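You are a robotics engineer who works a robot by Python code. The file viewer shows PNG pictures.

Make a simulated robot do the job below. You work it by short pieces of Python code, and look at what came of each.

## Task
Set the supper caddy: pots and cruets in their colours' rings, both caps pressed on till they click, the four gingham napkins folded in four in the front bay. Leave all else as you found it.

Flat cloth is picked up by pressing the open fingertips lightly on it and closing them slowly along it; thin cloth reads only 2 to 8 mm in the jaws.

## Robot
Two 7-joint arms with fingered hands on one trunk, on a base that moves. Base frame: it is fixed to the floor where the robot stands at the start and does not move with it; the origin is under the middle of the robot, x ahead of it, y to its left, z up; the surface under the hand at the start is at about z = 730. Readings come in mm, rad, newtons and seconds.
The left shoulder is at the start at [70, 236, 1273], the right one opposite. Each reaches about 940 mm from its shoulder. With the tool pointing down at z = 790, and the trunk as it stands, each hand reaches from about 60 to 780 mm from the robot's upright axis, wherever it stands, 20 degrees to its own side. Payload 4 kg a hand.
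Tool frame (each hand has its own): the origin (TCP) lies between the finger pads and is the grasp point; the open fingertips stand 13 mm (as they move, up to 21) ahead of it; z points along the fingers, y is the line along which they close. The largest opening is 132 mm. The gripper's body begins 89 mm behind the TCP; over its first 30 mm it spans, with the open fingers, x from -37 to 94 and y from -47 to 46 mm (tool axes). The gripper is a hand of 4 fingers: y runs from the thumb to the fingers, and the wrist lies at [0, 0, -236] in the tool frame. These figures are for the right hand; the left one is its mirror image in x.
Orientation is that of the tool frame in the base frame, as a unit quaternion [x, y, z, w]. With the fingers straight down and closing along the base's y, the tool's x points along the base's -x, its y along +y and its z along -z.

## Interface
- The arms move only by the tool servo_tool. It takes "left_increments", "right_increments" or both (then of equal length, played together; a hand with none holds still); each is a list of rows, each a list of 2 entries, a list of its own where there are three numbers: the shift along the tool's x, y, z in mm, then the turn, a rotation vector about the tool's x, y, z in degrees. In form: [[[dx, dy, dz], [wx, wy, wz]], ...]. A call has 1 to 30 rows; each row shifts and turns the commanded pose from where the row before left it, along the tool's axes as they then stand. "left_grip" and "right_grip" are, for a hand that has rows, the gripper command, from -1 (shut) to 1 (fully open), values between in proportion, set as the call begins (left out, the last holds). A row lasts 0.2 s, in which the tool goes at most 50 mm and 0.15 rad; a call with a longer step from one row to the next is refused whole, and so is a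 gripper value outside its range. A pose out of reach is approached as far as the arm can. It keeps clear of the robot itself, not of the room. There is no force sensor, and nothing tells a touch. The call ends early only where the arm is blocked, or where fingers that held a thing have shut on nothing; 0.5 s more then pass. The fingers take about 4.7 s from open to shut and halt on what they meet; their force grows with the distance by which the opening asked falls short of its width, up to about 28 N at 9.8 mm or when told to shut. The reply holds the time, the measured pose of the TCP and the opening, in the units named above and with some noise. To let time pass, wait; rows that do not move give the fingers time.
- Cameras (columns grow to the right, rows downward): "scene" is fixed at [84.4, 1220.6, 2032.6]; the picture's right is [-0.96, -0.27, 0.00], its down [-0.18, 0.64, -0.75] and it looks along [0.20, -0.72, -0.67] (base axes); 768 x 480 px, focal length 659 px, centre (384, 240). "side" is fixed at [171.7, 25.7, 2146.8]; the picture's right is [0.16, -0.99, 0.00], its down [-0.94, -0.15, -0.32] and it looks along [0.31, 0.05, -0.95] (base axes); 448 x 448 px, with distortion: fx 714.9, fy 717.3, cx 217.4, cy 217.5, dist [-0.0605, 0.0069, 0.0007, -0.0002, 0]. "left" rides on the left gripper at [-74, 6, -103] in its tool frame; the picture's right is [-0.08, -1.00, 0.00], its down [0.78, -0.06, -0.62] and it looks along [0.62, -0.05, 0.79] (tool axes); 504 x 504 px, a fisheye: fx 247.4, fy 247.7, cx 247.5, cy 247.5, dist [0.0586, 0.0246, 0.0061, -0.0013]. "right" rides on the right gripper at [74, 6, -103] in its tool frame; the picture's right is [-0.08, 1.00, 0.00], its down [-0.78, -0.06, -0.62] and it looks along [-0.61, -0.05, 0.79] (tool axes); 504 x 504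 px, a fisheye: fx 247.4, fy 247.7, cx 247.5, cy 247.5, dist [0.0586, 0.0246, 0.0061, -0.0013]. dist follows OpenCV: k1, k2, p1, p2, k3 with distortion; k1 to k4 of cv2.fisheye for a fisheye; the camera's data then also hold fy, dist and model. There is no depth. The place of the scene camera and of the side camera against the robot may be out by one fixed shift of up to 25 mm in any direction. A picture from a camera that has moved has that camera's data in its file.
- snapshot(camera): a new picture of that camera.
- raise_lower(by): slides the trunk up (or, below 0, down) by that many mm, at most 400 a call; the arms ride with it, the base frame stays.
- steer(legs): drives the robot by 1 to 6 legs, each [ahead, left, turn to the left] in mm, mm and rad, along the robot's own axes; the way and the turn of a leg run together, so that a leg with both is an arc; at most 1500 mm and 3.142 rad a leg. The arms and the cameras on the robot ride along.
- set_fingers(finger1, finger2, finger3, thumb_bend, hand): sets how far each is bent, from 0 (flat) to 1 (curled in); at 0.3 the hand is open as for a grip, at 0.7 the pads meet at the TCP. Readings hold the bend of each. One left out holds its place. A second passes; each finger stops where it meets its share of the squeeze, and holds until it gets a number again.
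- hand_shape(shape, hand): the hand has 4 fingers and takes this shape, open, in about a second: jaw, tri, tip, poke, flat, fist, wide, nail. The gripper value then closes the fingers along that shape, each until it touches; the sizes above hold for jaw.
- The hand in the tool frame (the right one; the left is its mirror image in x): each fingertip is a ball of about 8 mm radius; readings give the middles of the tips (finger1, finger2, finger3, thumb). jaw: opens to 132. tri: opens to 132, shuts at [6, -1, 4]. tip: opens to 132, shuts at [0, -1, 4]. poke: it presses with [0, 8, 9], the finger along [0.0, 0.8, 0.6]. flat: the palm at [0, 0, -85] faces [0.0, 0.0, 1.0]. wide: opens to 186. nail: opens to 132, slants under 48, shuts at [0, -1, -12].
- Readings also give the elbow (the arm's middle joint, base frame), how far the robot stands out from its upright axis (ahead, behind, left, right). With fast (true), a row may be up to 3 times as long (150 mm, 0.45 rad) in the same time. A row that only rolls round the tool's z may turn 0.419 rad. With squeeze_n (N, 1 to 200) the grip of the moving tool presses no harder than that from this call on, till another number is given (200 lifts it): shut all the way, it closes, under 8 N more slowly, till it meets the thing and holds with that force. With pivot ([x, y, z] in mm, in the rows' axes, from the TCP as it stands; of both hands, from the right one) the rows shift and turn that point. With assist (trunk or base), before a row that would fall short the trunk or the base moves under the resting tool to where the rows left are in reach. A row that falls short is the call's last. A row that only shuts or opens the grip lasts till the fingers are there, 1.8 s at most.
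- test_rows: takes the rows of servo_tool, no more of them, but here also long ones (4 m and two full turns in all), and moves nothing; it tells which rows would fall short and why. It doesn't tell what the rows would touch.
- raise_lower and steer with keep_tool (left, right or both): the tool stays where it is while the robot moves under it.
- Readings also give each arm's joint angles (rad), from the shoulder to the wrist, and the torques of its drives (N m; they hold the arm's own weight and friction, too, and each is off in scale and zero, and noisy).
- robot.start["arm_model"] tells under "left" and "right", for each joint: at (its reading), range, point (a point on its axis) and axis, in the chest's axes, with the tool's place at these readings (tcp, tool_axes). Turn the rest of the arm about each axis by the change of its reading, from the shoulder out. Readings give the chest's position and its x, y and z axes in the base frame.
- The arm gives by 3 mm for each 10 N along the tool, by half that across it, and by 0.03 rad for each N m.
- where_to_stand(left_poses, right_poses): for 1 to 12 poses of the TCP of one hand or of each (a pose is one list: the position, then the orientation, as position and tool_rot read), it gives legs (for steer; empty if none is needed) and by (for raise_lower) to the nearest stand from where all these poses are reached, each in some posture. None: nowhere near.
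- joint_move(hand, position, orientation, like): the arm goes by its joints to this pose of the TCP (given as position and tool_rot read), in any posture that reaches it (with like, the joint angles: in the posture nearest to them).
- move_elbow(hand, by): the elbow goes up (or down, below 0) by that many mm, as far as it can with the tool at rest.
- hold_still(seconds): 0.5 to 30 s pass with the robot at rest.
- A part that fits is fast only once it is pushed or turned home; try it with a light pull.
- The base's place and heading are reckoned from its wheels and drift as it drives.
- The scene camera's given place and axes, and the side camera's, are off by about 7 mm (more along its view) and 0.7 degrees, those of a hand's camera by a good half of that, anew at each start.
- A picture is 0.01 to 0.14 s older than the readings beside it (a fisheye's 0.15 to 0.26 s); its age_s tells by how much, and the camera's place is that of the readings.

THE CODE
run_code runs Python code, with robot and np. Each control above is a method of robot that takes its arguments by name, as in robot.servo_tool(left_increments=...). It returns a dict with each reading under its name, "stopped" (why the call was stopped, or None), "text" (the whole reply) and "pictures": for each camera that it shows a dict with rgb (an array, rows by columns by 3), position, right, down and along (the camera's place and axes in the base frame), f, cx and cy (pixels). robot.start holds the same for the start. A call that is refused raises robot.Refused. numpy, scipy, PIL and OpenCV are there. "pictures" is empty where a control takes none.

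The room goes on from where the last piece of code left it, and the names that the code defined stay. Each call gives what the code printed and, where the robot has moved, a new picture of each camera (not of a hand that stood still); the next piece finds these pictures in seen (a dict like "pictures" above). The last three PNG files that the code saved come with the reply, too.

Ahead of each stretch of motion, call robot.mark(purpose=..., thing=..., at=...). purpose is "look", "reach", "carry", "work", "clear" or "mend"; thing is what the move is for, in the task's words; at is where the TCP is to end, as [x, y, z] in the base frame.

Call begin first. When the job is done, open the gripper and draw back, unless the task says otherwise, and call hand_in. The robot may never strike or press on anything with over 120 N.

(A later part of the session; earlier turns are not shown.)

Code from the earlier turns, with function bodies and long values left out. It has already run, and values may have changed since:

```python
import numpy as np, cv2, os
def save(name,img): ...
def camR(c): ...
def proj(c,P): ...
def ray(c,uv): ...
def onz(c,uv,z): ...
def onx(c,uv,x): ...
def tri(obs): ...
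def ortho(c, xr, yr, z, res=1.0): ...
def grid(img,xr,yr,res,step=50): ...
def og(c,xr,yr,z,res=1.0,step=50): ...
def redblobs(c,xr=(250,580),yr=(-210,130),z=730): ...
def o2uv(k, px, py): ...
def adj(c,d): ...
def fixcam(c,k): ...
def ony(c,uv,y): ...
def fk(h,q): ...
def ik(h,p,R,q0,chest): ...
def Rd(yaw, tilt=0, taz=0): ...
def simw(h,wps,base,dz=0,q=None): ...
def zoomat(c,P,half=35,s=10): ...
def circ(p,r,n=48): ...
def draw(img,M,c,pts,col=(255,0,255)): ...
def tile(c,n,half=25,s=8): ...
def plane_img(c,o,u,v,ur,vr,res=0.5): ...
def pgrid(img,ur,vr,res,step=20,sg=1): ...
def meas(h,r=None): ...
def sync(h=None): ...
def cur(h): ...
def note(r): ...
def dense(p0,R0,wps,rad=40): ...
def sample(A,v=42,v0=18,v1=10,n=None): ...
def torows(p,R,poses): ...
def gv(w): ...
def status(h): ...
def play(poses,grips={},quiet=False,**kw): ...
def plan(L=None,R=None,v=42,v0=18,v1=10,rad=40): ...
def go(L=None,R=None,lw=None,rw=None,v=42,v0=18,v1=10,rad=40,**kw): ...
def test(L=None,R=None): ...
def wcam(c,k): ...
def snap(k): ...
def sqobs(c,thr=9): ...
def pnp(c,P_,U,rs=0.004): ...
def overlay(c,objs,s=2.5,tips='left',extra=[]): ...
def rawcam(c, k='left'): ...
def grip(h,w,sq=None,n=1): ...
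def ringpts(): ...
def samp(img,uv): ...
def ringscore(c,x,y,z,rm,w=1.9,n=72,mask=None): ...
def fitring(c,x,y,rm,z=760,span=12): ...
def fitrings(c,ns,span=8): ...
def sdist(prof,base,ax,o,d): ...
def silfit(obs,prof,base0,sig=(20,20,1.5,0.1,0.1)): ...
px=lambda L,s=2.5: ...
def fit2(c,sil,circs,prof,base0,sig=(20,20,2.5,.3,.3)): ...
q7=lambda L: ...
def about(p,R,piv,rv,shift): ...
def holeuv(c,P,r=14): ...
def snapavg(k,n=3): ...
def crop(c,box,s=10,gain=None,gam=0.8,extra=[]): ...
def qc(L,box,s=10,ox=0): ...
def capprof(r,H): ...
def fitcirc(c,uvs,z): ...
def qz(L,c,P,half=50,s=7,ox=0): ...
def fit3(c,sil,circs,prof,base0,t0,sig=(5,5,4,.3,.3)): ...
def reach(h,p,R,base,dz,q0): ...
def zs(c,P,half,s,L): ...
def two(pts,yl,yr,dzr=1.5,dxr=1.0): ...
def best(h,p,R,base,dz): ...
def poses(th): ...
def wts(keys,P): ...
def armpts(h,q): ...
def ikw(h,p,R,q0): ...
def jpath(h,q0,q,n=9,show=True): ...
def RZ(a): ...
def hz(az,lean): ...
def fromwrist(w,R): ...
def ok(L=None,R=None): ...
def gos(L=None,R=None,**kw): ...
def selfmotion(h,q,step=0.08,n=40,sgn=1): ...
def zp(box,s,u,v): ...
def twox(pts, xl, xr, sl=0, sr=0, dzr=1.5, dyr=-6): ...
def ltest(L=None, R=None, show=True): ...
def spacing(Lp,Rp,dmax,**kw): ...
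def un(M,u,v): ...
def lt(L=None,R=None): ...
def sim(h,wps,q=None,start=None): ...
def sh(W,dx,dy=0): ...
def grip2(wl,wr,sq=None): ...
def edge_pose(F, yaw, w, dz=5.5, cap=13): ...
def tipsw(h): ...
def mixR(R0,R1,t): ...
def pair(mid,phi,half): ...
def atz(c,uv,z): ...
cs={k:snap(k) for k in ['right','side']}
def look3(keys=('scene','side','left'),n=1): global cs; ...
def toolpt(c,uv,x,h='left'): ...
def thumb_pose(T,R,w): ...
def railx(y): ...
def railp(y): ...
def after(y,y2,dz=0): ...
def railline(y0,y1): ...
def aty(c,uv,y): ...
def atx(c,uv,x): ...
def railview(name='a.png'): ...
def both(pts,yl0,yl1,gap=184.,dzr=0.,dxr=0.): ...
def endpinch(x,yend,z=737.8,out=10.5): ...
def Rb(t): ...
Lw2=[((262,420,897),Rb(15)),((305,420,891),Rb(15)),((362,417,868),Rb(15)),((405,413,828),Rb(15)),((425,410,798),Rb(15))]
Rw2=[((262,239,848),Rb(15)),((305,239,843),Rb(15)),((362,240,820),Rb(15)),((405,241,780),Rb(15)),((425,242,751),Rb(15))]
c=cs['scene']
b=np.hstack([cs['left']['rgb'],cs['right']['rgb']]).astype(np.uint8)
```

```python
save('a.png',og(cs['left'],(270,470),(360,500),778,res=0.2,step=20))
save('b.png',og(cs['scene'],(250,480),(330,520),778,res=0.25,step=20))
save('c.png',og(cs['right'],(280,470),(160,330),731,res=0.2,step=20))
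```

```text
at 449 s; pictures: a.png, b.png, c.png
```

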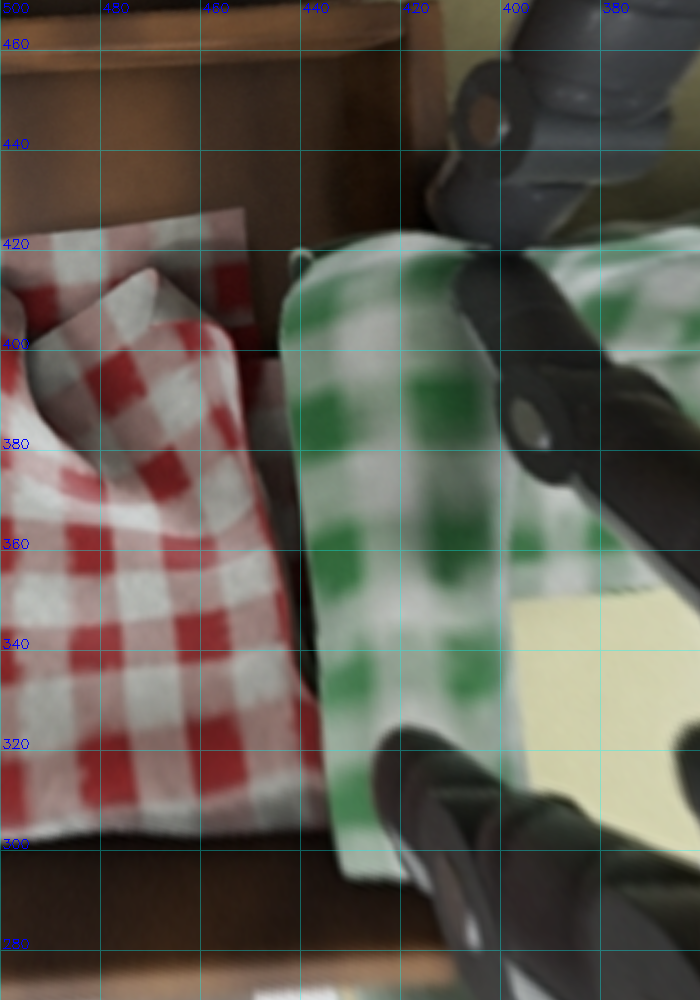

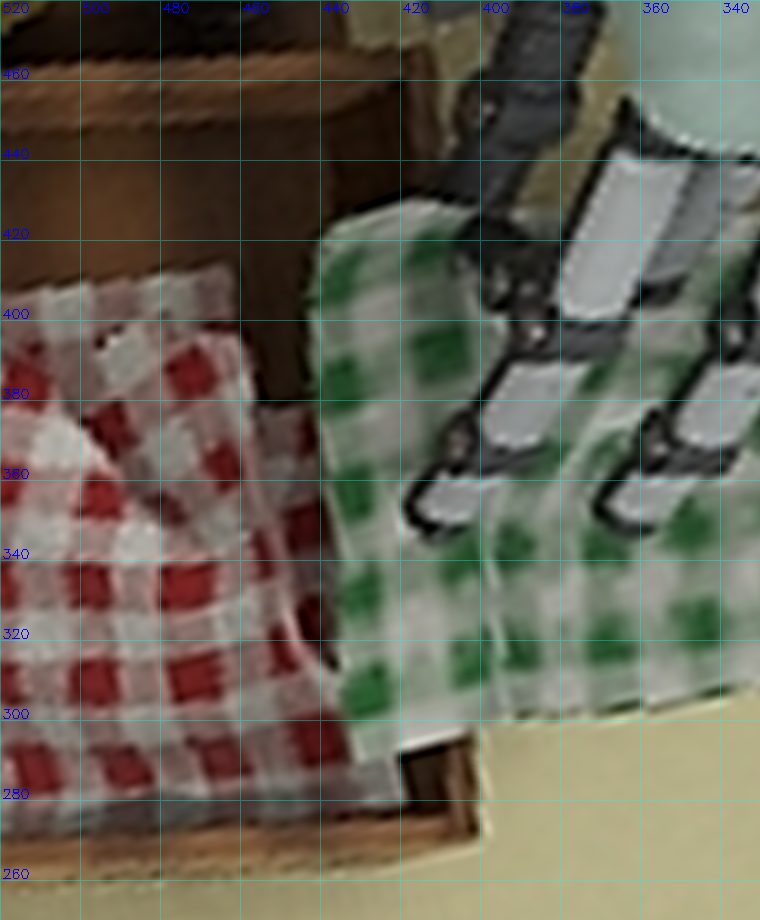

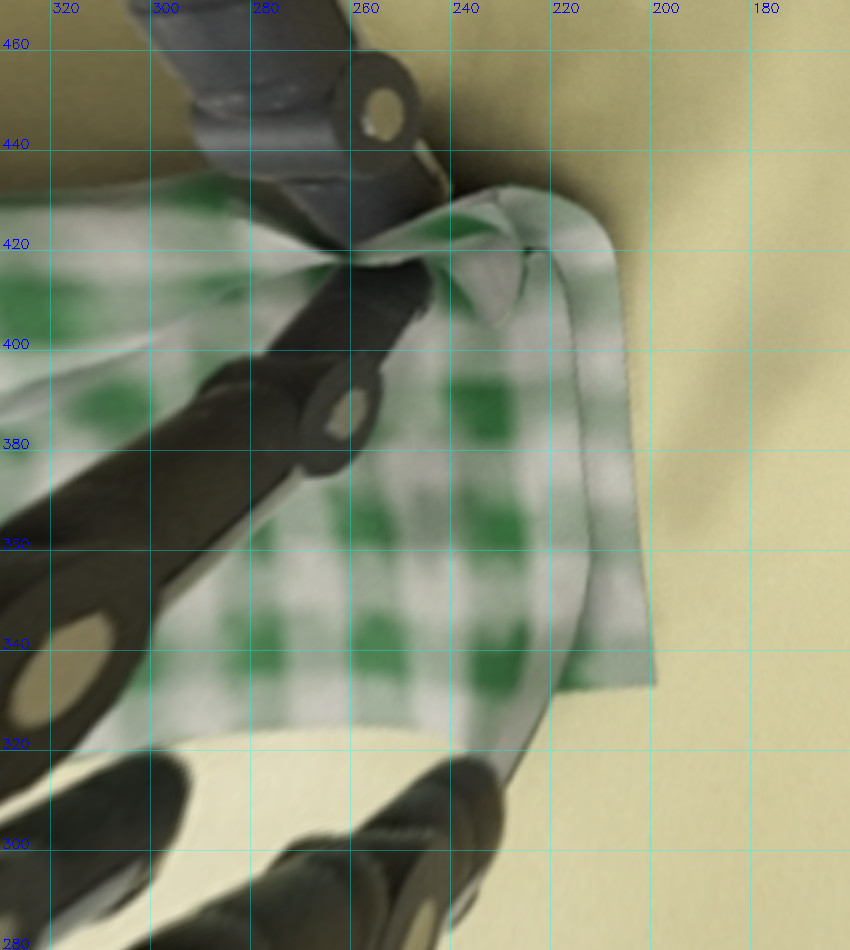

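```python
gos(L=[((424,414,795),Rb(15))],R=[((425,250,748),Rb(15))],v=10,v0=8,v1=6)
robot.mark(purpose='clear',thing='green napkin',at=[428,416,840])
grip2(18,18)
gos(L=[((432,414,835),Rb(15))],R=[((434,248,800),Rb(15))],v=20,v0=10,v1=14)
look3(('scene','side','left','right'),2)
save('a.png',og(cs['left'],(270,470),(360,500),778,res=0.2,step=20))
save('b.png',og(cs['scene'],(250,480),(330,520),778,res=0.25,step=20))
save('c.png',og(cs['right'],(280,470),(160,330),731,res=0.2,step=20))
```

```text
left at [423.9 414.3 793.8] off cmd [-0.1  0.3 -1.2] ang 0.2 w 2.0 bend [0.26, 0.7, 0.27, 0.7] q [1.34, 0.59, -2.09, 1.63, -1.07, -0.0, -0.54] elb [386.0, 614.0, 1269.0] t 449.9
right at [426.1 250.8 747.4] off cmd [ 1.1  0.8 -0.6] ang 0.2 w 0.0 bend [0.26, 0.71, 0.27, 0.69] q [1.22, -0.14, -2.15, 1.08, -1.02, 0.17, -0.28] elb [408.0, 46.0, 1219.0] t 449.9
w 19.6 18.4 [0.0, 0.64, 0.0, 0.64] [0.02, 0.64, 0.01, 0.64] None 451.2
left at [432.5 414.5 834.2] off cmd [ 0.5  0.5 -0.8] ang 0.2 w 17.6 bend [0.0, 0.64, 0.0, 0.65] q [1.42, 0.62, -2.06, 1.7, -1.14, 0.02, -0.51] elb [385.0, 624.0, 1292.0] t 452.4
right at [435.  248.9 799.5] off cmd [ 1.   0.9 -0.5] ang 0.2 w 17.2 bend [0.02, 0.64, 0.01, 0.65] q [1.32, -0.08, -2.08, 1.23, -1.09, 0.17, -0.22] elb [424.0, 27.0, 1252.0] t 452.4
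at 452 s; pictures: scene, right, left, side, a.png, b.png, c.png
```

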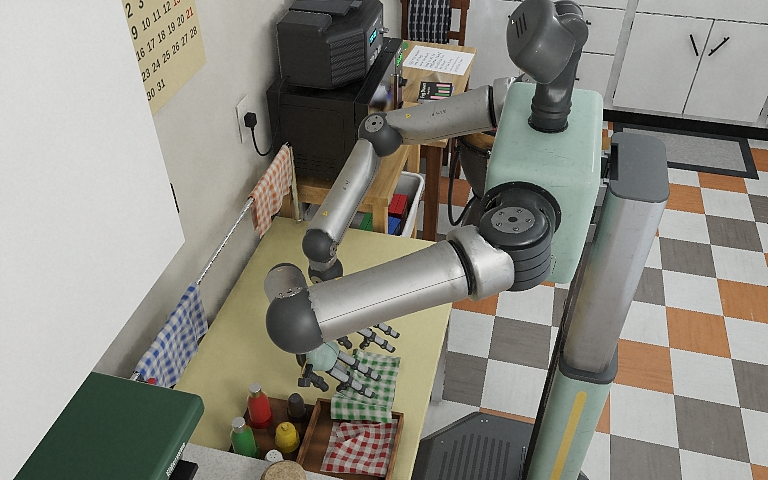

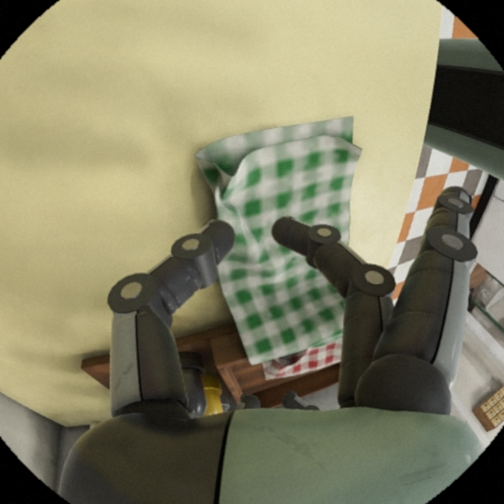

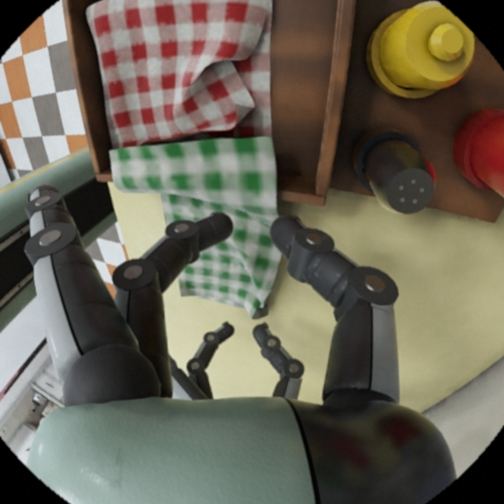

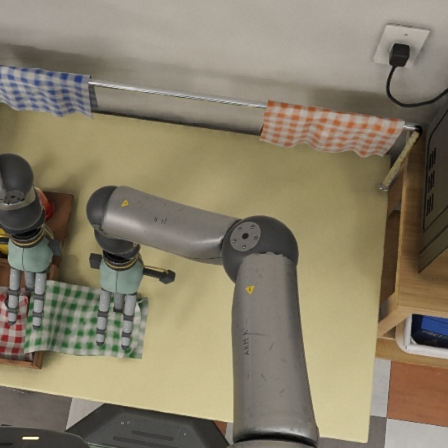

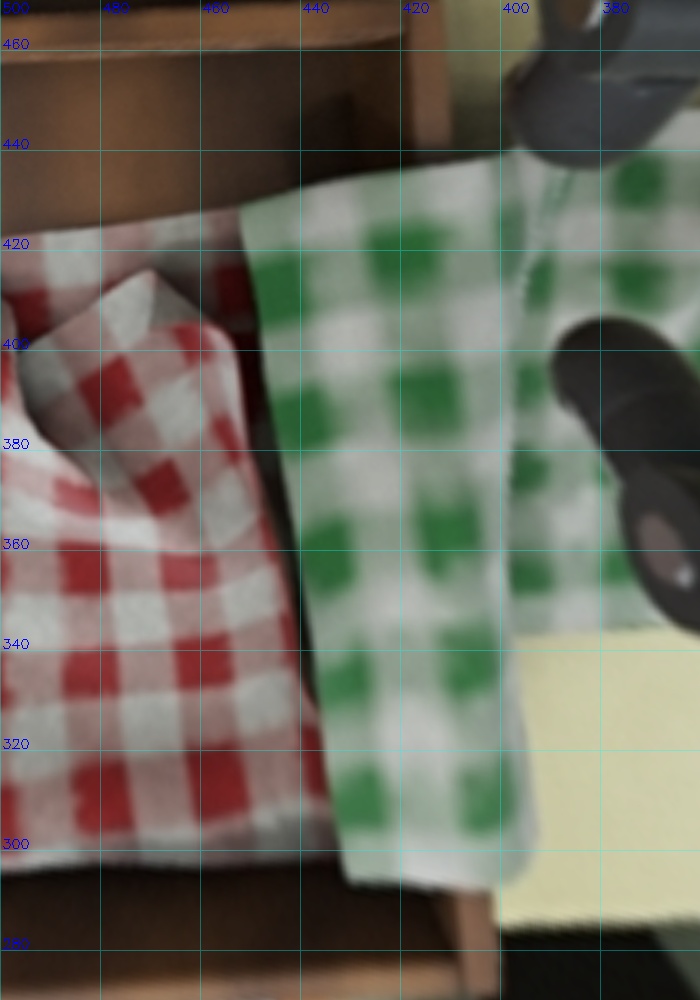

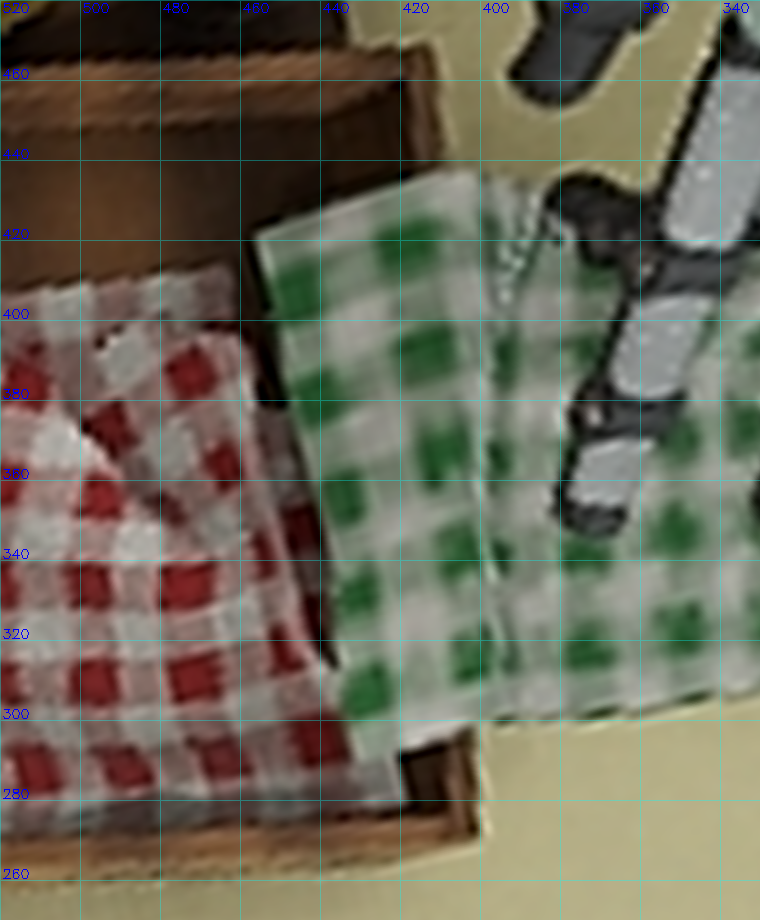

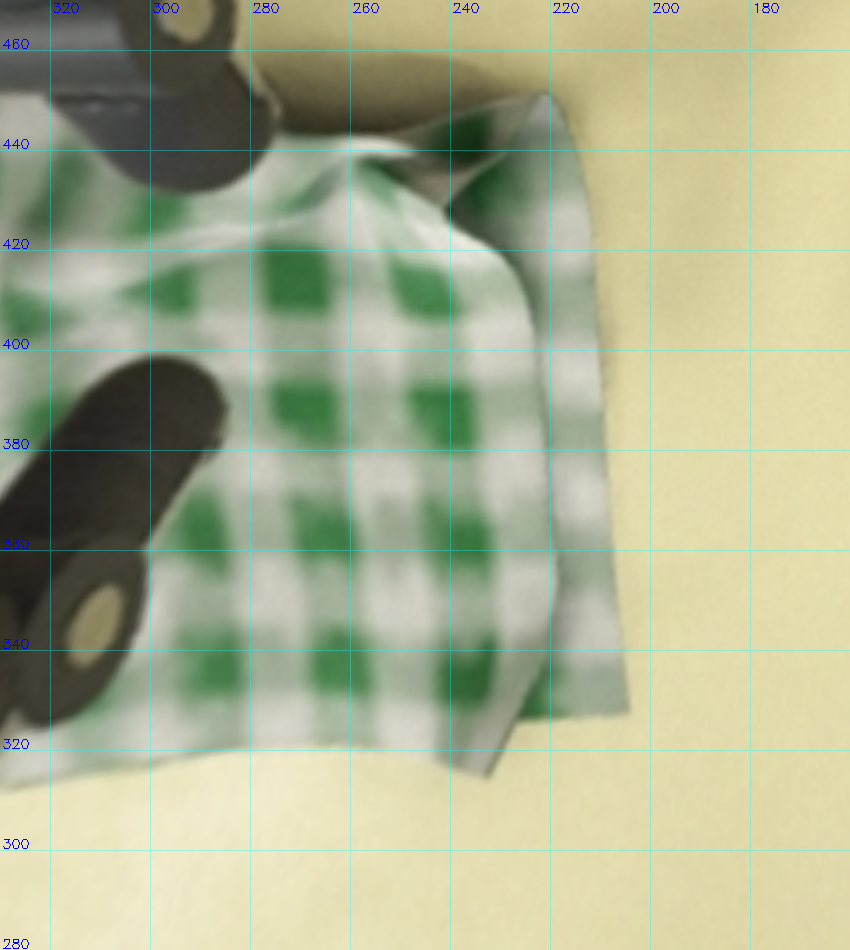

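```python
def pair(pl,ps,z=778):
    ul=proj(cs['left'],np.array([pl[0],pl[1],z])); us=proj(cs['scene'],np.array([ps[0],ps[1],z]))
    return tri([(cs['left'],np.ravel(ul)[:2]),(cs['scene'],np.ravel(us)[:2])]) if 0 else (np.ravel(ul),np.ravel(us))
for pl,ps in [((294,430.5),(290,431)),((429,452),(420,456)),((358,435),(357,435)),((387,440),(382,441.5)),((412,444),(407,446)),((416,470),(400,478)),((428,452),(413,463)),((466,412),(469,413))]:
    print(pl,ps,pair(pl,ps))
```

```text
(294, 430.5) (290, 431) (array([108.5, 150.3]), array([391.1, 422.4]))
(429, 452) (420, 456) (array([271.7, 137. ]), array([331.4, 418.4]))
(358, 435) (357, 435) (array([172.8, 149.8]), array([361.4, 417. ]))
(387, 440) (382, 441.5) (array([209.3, 146.8]), array([349.7, 416.8]))
(412, 444) (407, 446) (array([244.8, 145.4]), array([338.4, 416. ]))
(416, 470) (400, 478) (array([254.1, 106. ]), array([336.8, 428.8]))
(428, 452) (413, 463) (array([270.1, 136.8]), array([333.4, 421.7]))
(466, 412) (469, 413) (array([317., 204.]), array([317. , 397.7]))
at 452 s; pictures: none, as the robot has not moved
```

```python
for pl,ps in [((294,430.5),(290,431)),((429,452),(420,456)),((358,435),(357,435)),((387,440),(382,441.5)),((412,444),(407,446)),((416,470),(400,478)),((428,452),(413,463)),((466,412),(469,413))]:
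    ul,us=pair(pl,ps); print(pl,tri([(cs['left'],ul),(cs['scene'],us)]))
def Re(l,yaw=186): return Rd(yaw,l,yaw+90)
R=Re(30); print(R)
wp=[((410,435,850),mixR(Rb(15),Re(30),0.35)),((380,452,838),mixR(Rb(15),Re(30),0.8)),((368,448,815),Re(30)),((368,436,790),Re(30))]
sim('left',wp); ltest(L=wp)
for l in (15,30,45):
    for w in (0,30,44):
        R=Re(l); print(l,w,'F',R@np.array([0,8+w/2,5]),'T',R@np.array([0,-(9.5+w/2),4.5]))
```

```text
(294, 430.5) (array([290.6, 429.2, 774.8]), [np.float64(0.15567596699996267), np.float64(0.15567596699998373)])
(429, 452) (array([425.4, 447.3, 761.6]), [np.float64(1.5724306559015877), np.float64(1.5724306559016457)])
(358, 435) (array([357.3, 434.6, 777. ]), [np.float64(0.10665479418603212), np.float64(0.10665479418595672)])
(387, 440) (array([383.9, 437.6, 771. ]), [np.float64(0.3849377708583405), np.float64(0.38493777085829495)])
(412, 444) (array([409.5, 441.3, 769.5]), [np.float64(0.5165535833665111), np.float64(0.516553583366449)])
(416, 470) (array([408.1, 465.6, 753.2]), [np.float64(2.8265988372310087), np.float64(2.8265988372308537)])
(428, 452) (array([422.2, 444.3, 745.6]), [np.float64(1.0836874469631879), np.float64(1.0836874469632387)])
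(466, 412) (array([466.2, 416.6, 785.3]), [np.float64(1.3501181788516252), np.float64(1.350118178851569)])
[[ 1.   0.1  0.1]
 [ 0.1 -0.9 -0.5]
 [-0.   0.5 -0.9]]
[410, 435, 850] err 0 [1.35, 0.9, -1.96, 1.79, -1.05, 0.11, -0.15] elb [327, 687, 1291] wr [485, 502, 1148]
[380, 452, 838] err 0 [1.17, 1.2, -1.9, 1.92, -0.73, 0.07, 0.36] elb [232, 746, 1285] wr [400, 591, 1120]
[368, 448, 815] err 0 [1.03, 1.26, -1.9, 1.95, -0.5, -0.0, 0.58] elb [206, 755, 1277] wr [352, 605, 1087]
[368, 436, 790] err 0 [0.99, 1.19, -1.92, 1.9, -0.45, -0.02, 0.57] elb [220, 745, 1260] wr [352, 594, 1062]
every row is in reach
15 0 F [ 0.9 -9.  -2.8] T [-0.8  8.  -6.8]
15 30 F [  2.5 -23.4   1.1] T [ -2.4  22.4 -10.7]
15 44 F [  3.2 -30.1   2.9] T [ -3.1  29.1 -12.5]
30 0 F [ 1.  -9.4 -0.3] T [-0.6  5.9 -8.6]
30 30 F [  2.3 -22.3   7.2] T [ -2.   18.9 -16.1]
30 44 F [  3.  -28.3  10.7] T [ -2.6  24.9 -19.6]
45 0 F [ 1.  -9.1  2.1] T [-0.4  3.5 -9.9]
45 30 F [  2.1 -19.7  12.7] T [ -1.5  14.1 -20.5]
45 44 F [  2.6 -24.6  17.7] T [ -2.   19.  -25.5]
at 452 s; pictures: scene, side
```

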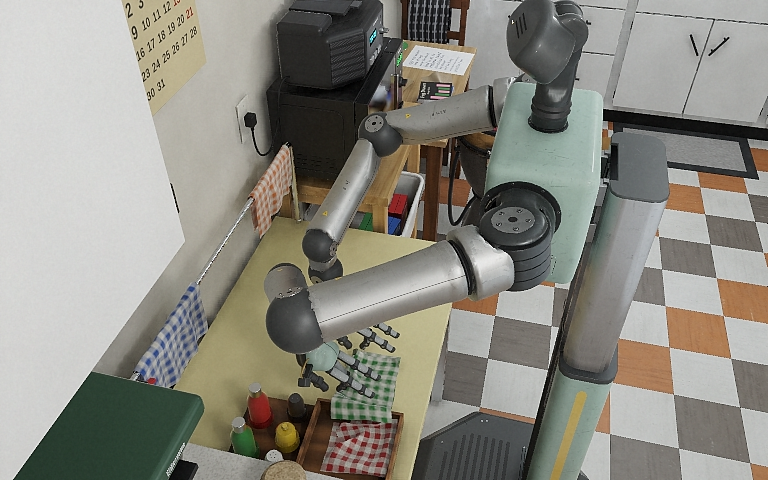

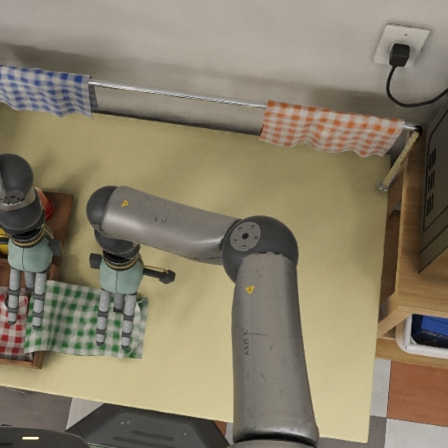

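```python
R30=Re(30)
robot.mark(purpose='reach',thing='green napkin (end edge over the bay wall)',at=[362,424,797])
wp=[((415,428,850),mixR(Rb(15),R30,0.3)),((380,432,845),mixR(Rb(15),R30,0.8)),thumb_pose((360,452,805),R30,44),thumb_pose((360,451,780),R30,44)]
print([np.round(w[0]) for w in wp])
gos(L=wp,lw=44,v=40,v0=18,v1=10,rad=25)
tipsw('left')
look3(('scene','left'),3)
save('a.png',crop(cs['left'],(120,100,380,360),4))
save('b.png',crop(cs['scene'],(310,370,420,480),9))
```

```text
[array([415, 428, 850]), array([380, 432, 845]), array([363., 427., 825.]), array([363., 426., 800.])]
left at [362.3 426.1 798.4] off cmd [-0.3 -0.  -1.2] ang 0.2 w 43.2 bend [0.0, 0.57, 0.0, 0.57] q [0.98, 1.2, -1.9, 1.96, -0.45, -0.07, 0.59] elb [215.0, 756.0, 1260.0] t 456.0
tool [-0.4 30.1  5.3] [  0.  -31.5   4.4] world F [364.8 397.5 808.9] T [359.8 451.  778.8]
at 456 s; pictures: scene, left, side, a.png, b.png
```

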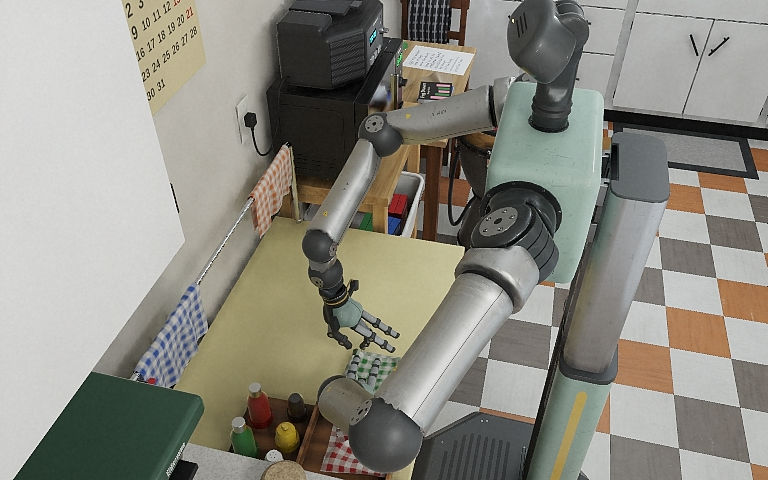

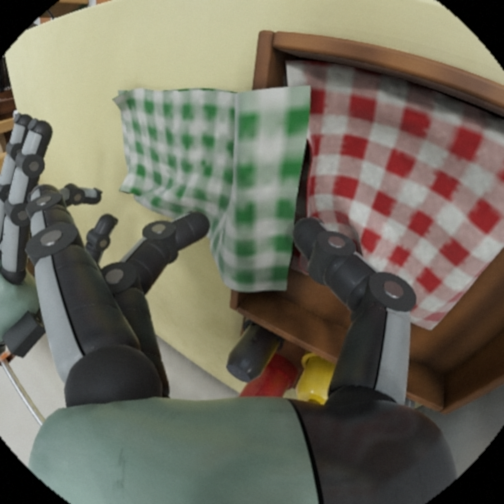

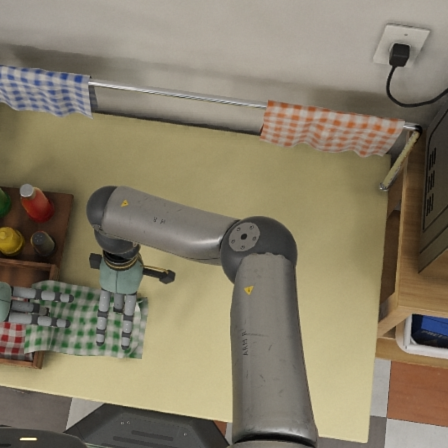

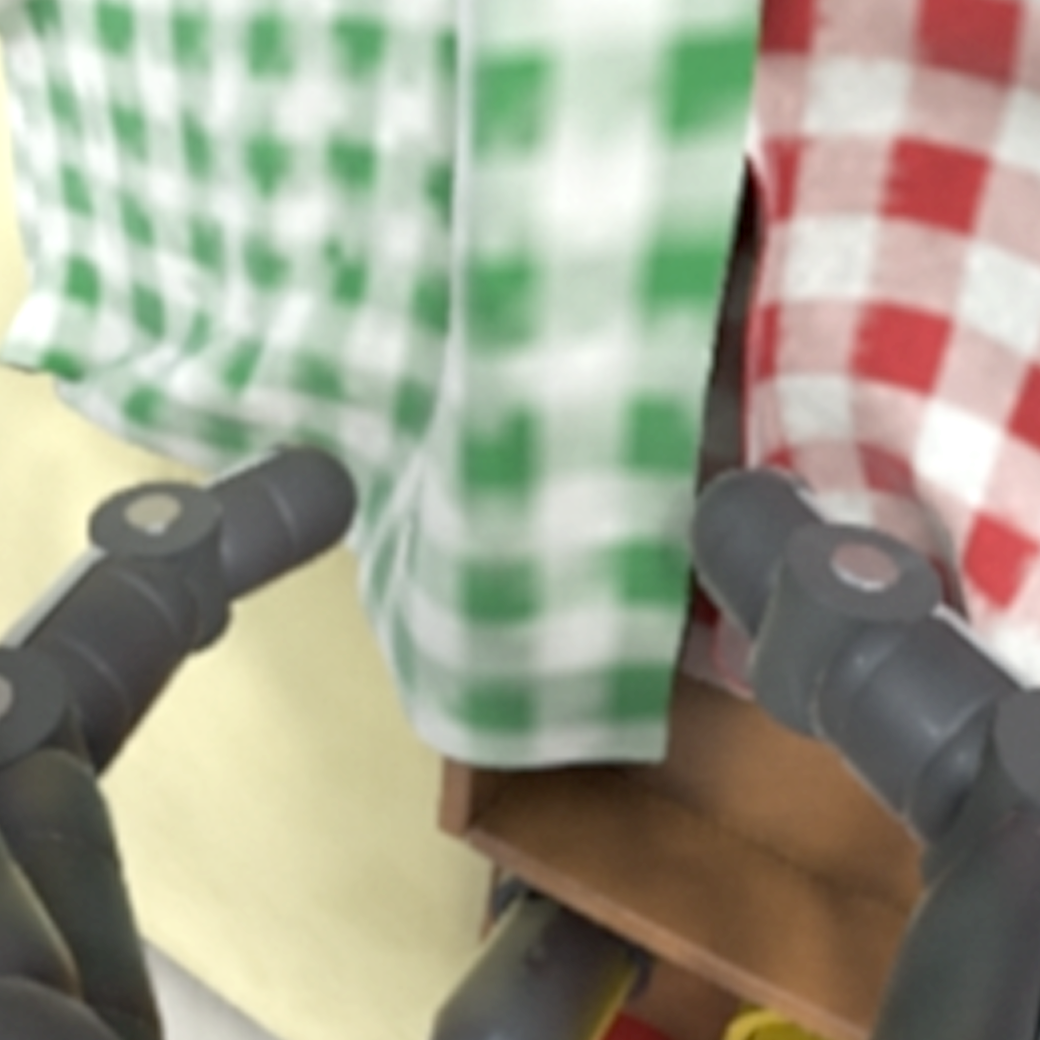

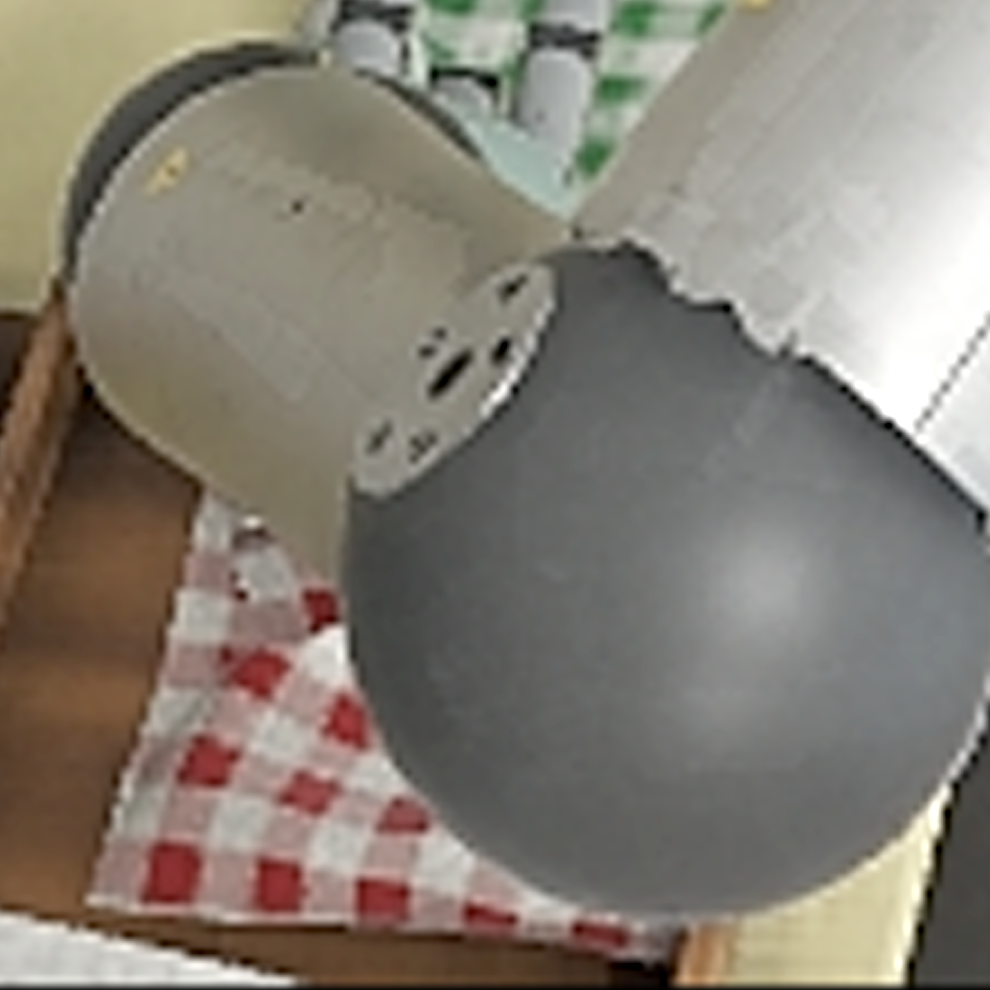

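```python
c=cs['left']; p,R=meas('left'); off=R.T@(c['position']-p); print(off,c['position'])
C0=np.array([432.5,414.5,834.2])+Rb(15)@off
def tri_old(po,uv):
    d0=np.array([po[0],po[1],778.])-C0; d0/=np.linalg.norm(d0); d1=ray(c,uv)
    A=np.zeros((3,3)); b=np.zeros(3)
    for o,d in ((C0,d0),(c['position'],d1)):
        M=np.eye(3)-np.outer(d,d); A+=M; b+=M@o
    P=np.linalg.solve(A,b); return P,np.linalg.norm(np.cross(P-C0,d0))
f=lambda x,y:(120+x/4,100+y/4)
print(tri_old((294,430.5),(310,86)))
print(tri_old((429,452),f(665,760)))
for po,uv in [((333,429.5),f(685,272)),((358.5,434.5),f(660,437)),((386.5,440),f(655,585)),((412,444),f(645,695)),((365,411),f(497,447)),((391,415.5),f(497,592)),((336,408),f(510,295))]:
    print(po,tri_old(po,uv))
print(tri_old((412,466),(233,310)))
save('a.png',og(c,(270,470),(360,500),775,res=0.2,step=20))
```

```text
[ -71.     5.3 -104.2] [286.9 466.3 891.2]
(array([290.4, 429.9, 774.2]), np.float64(0.6617043861578805))
(array([426.3, 449.6, 761.4]), np.float64(1.1062594982664844))
(333, 429.5) (array([331.1, 430.3, 775.1]), np.float64(1.736773132753815))
(358.5, 434.5) (array([355.7, 433.7, 773.3]), np.float64(0.7119732399768158))
(386.5, 440) (array([382.9, 438.6, 769.6]), np.float64(0.9796412508150397))
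(412, 444) (array([408.8, 442.2, 766.2]), np.float64(1.2871053868940523))
(365, 411) (array([365.4, 411.8, 778.5]), np.float64(0.5136086684534724))
(391, 415.5) (array([391.4, 416.5, 778.7]), np.float64(0.60743448387427))
(336, 408) (array([339.6, 411.2, 782.5]), np.float64(0.8645329952802023))
(array([415.7, 450.4, 806.7]), np.float64(19.30788055938226))
at 456 s; pictures: a.png
```

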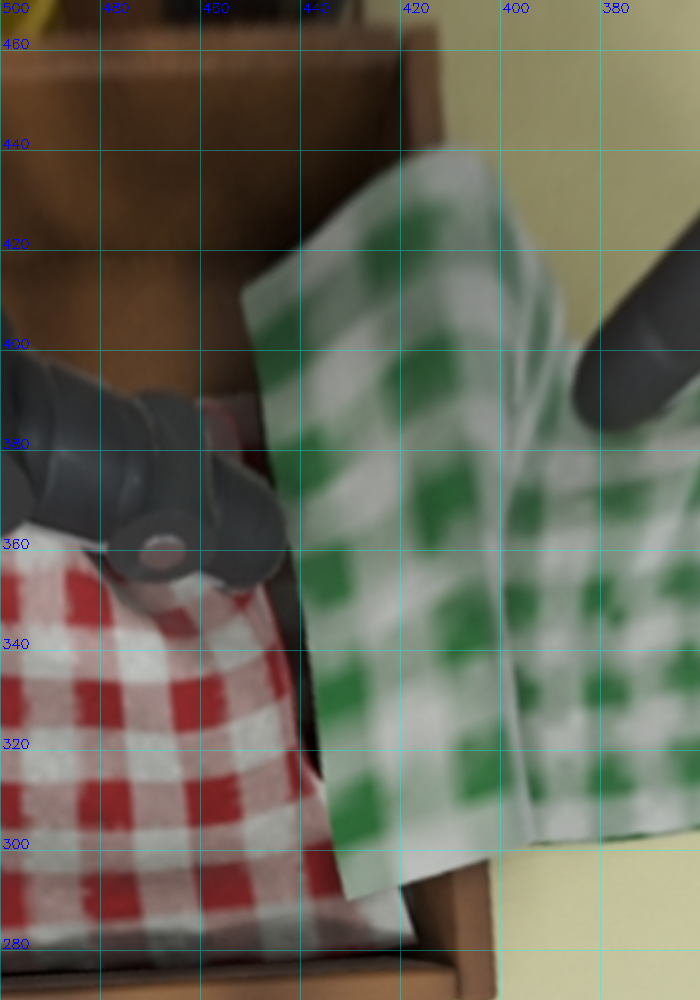

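```python
wp=[thumb_pose((359,452.5,768),Re(25),44),thumb_pose((359,451,761.5),Re(23),44),thumb_pose((359.5,445,761.5),Re(23),44),thumb_pose((360,438,765),Re(26),44),thumb_pose((360,435,776),Re(33),44)]
poses={'left':[(np.array(p),R_) for p,R_ in [wp[0],wp[1],wp[2],thumb_pose((360,441,762.5),Re(24),44),wp[3],thumb_pose((360,436,770),Re(29),44),wp[4]]]}
assert ltest(L=poses['left'])
play(poses); tipsw('left')
look3(('left','right'),3)
save('a.png',crop(cs['left'],(120,100,380,360),4))
```

```text
every row is in reach
left at [362.  411.4 796.5] off cmd [-0.5  0.2 -0.4] ang 0.3 w 43.2 bend [0.0, 0.57, 0.0, 0.57] q [0.94, 1.18, -1.88, 1.94, -0.41, -0.03, 0.58] elb [216.0, 753.0, 1253.0] t 457.7
tool [-0.4 30.1  5.3] [  0.  -31.5   4.4] world F [364.5 383.4 808.5] T [359.5 435.2 775.6]
at 458 s; pictures: scene, left, side, a.png
```

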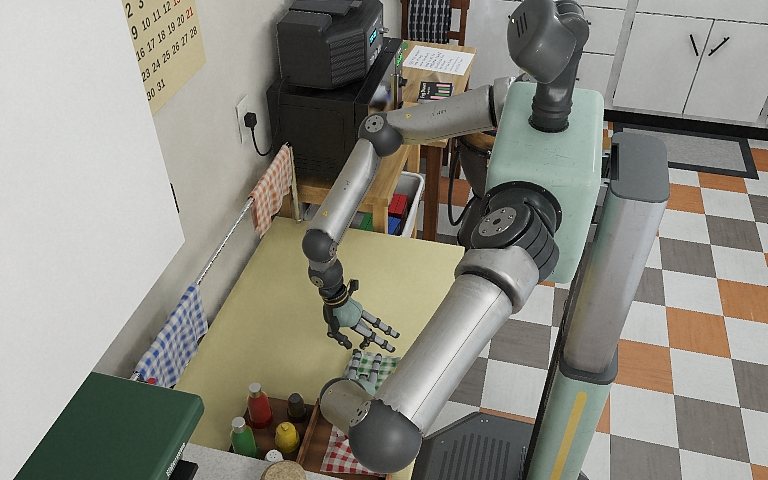

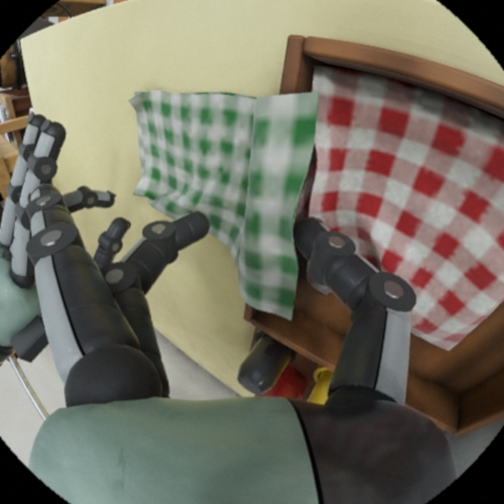

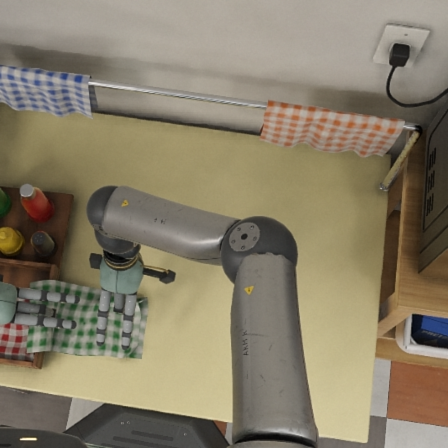

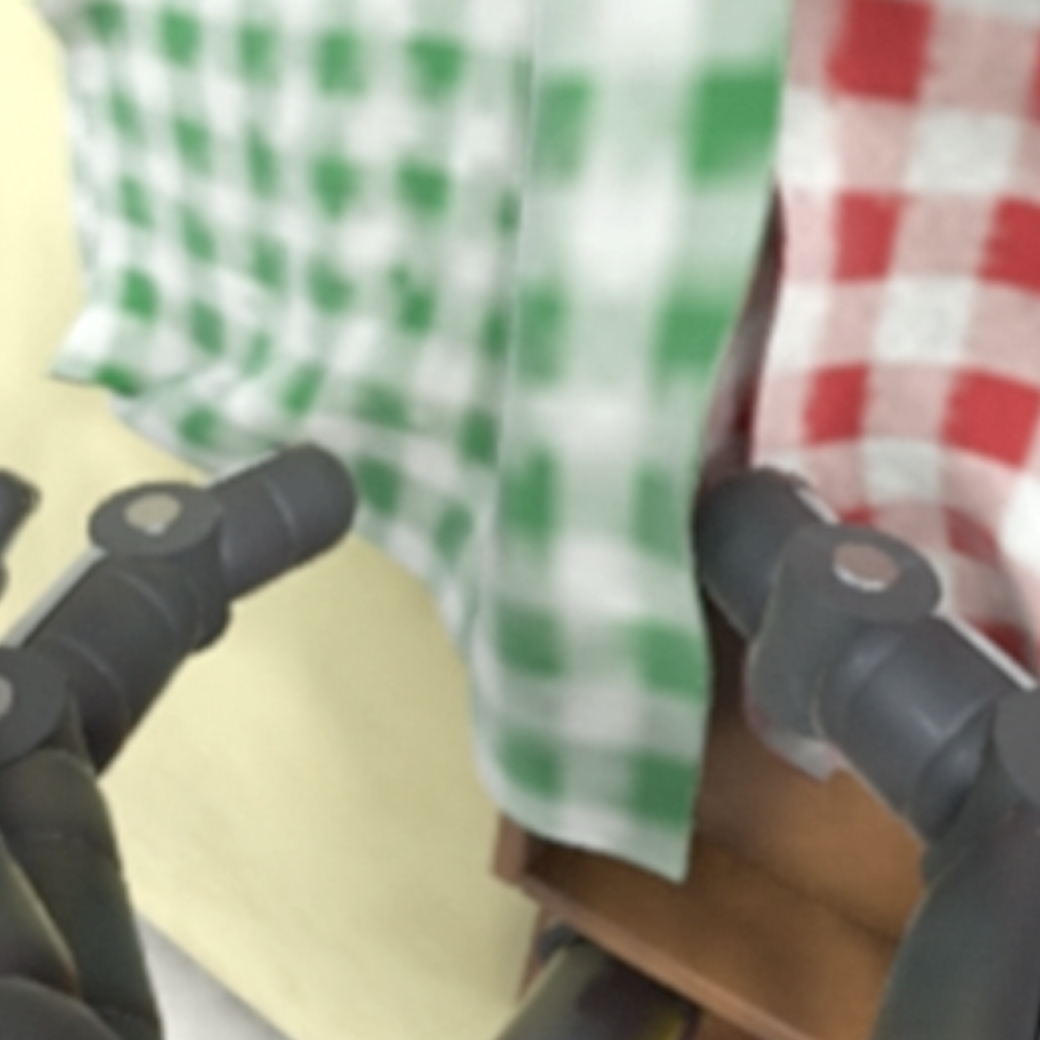

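```python
c=cs['left']; print(c['position'])
save('a.png',og(c,(270,470),(360,500),778,res=0.2,step=20))
save('b.png',crop(c,(230,150,350,330),6,gam=0.6))
save('c.png',crop(cs['right'],(200,280,400,420),5))
```

```text
[286.8 456.1 886.6]
at 458 s; pictures: a.png, b.png, c.png
```

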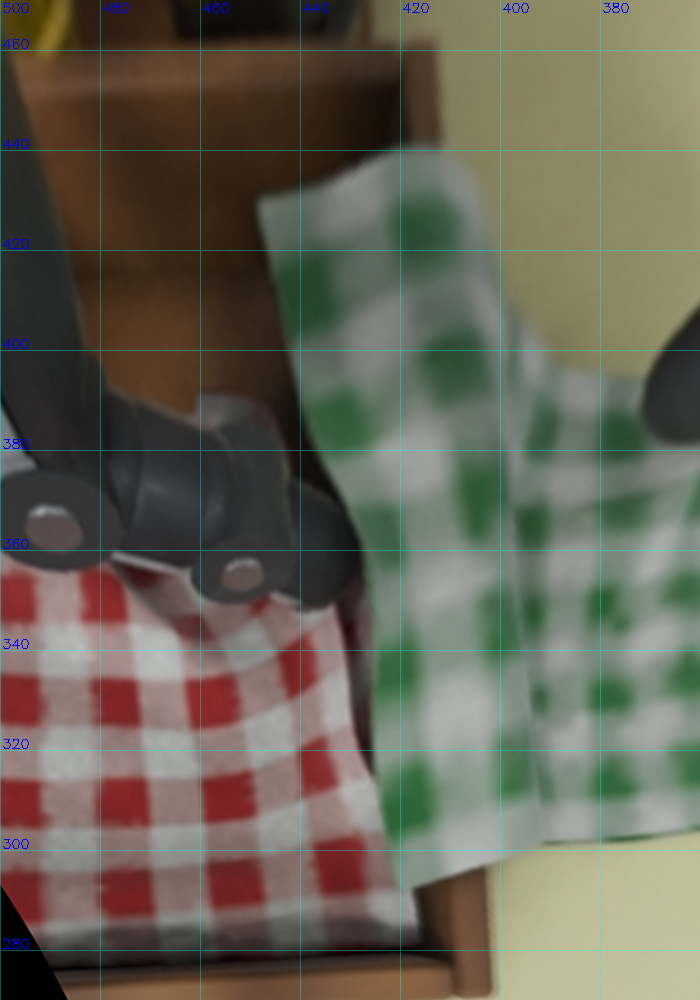

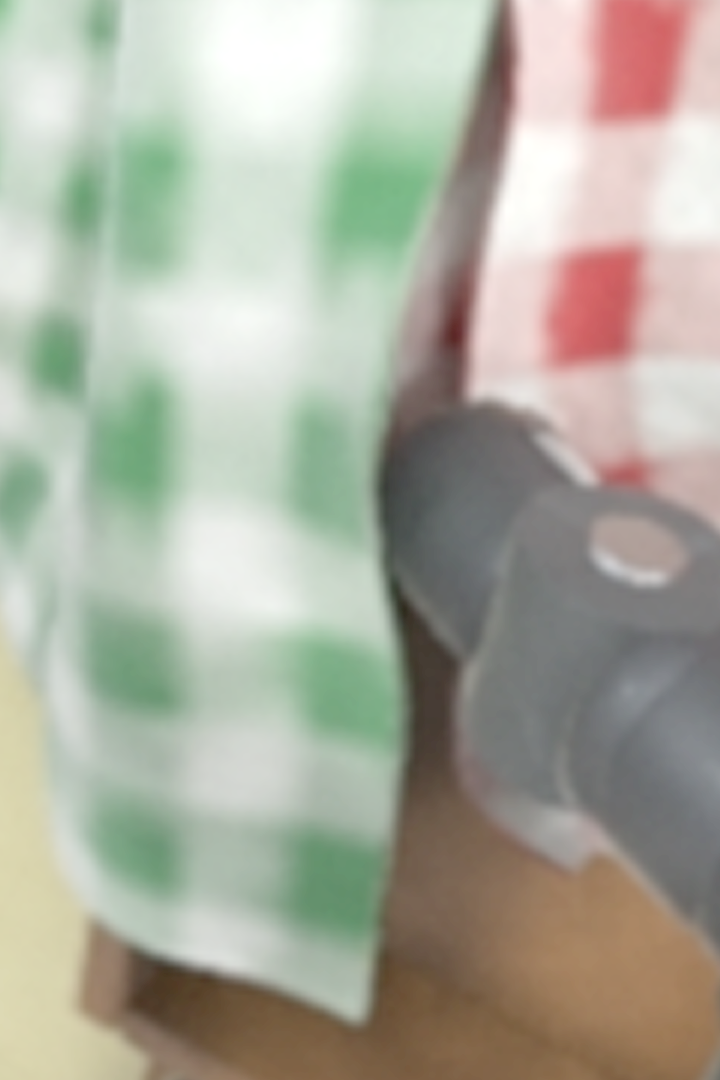

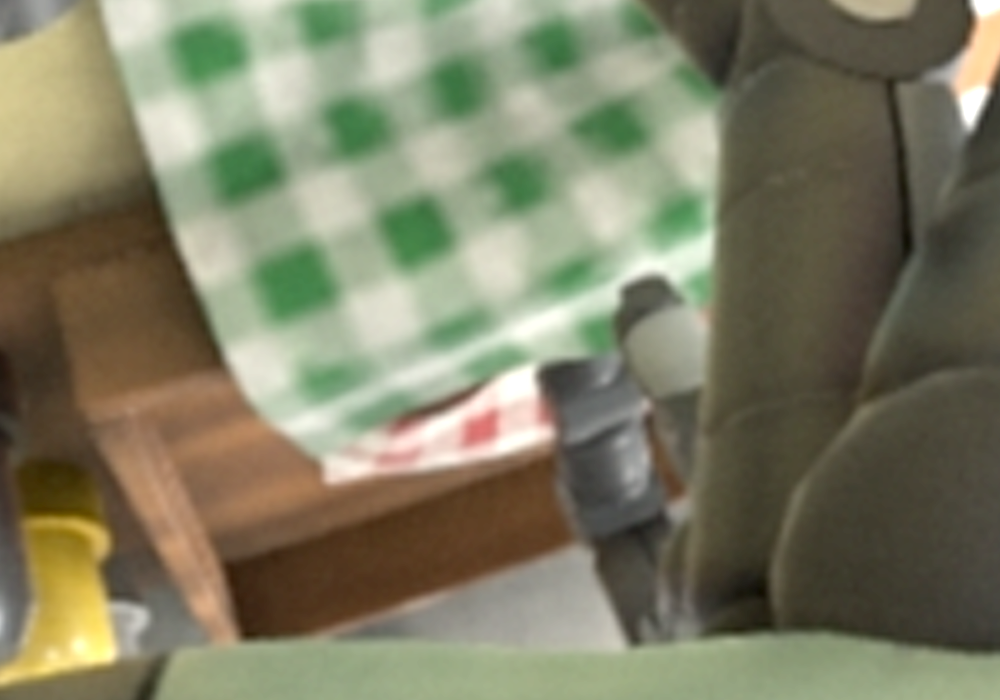

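```python
c_prev=cs['left']
play({'left':[thumb_pose((360,435,780),Re(35),44),thumb_pose((360,435,785),Re(37),44),thumb_pose((360,435,789),Re(38),44)]}); tipsw('left')
look3(('left','right'),3)
c=cs['left']
save('a.png',og(c,(270,470),(360,500),785,res=0.2,step=20))
save('b.png',crop(c,(230,150,350,330),6,gam=0.7))
save('c.png',crop(cs['right'],(200,280,400,420),5))
```

```text
left at [361.6 414.  811.5] off cmd [-0.7  0.9 -0.4] ang 0.2 w 43.2 bend [0.0, 0.57, 0.0, 0.57] q [0.93, 1.23, -1.87, 1.94, -0.37, 0.07, 0.55] elb [203.0, 761.0, 1261.0] t 458.9
tool [-0.4 30.1  5.3] [  0.  -31.5   4.4] world F [364.1 387.1 825.8] T [359.2 436.  788.7]
at 459 s; pictures: scene, left, side, a.png, b.png, c.png
```

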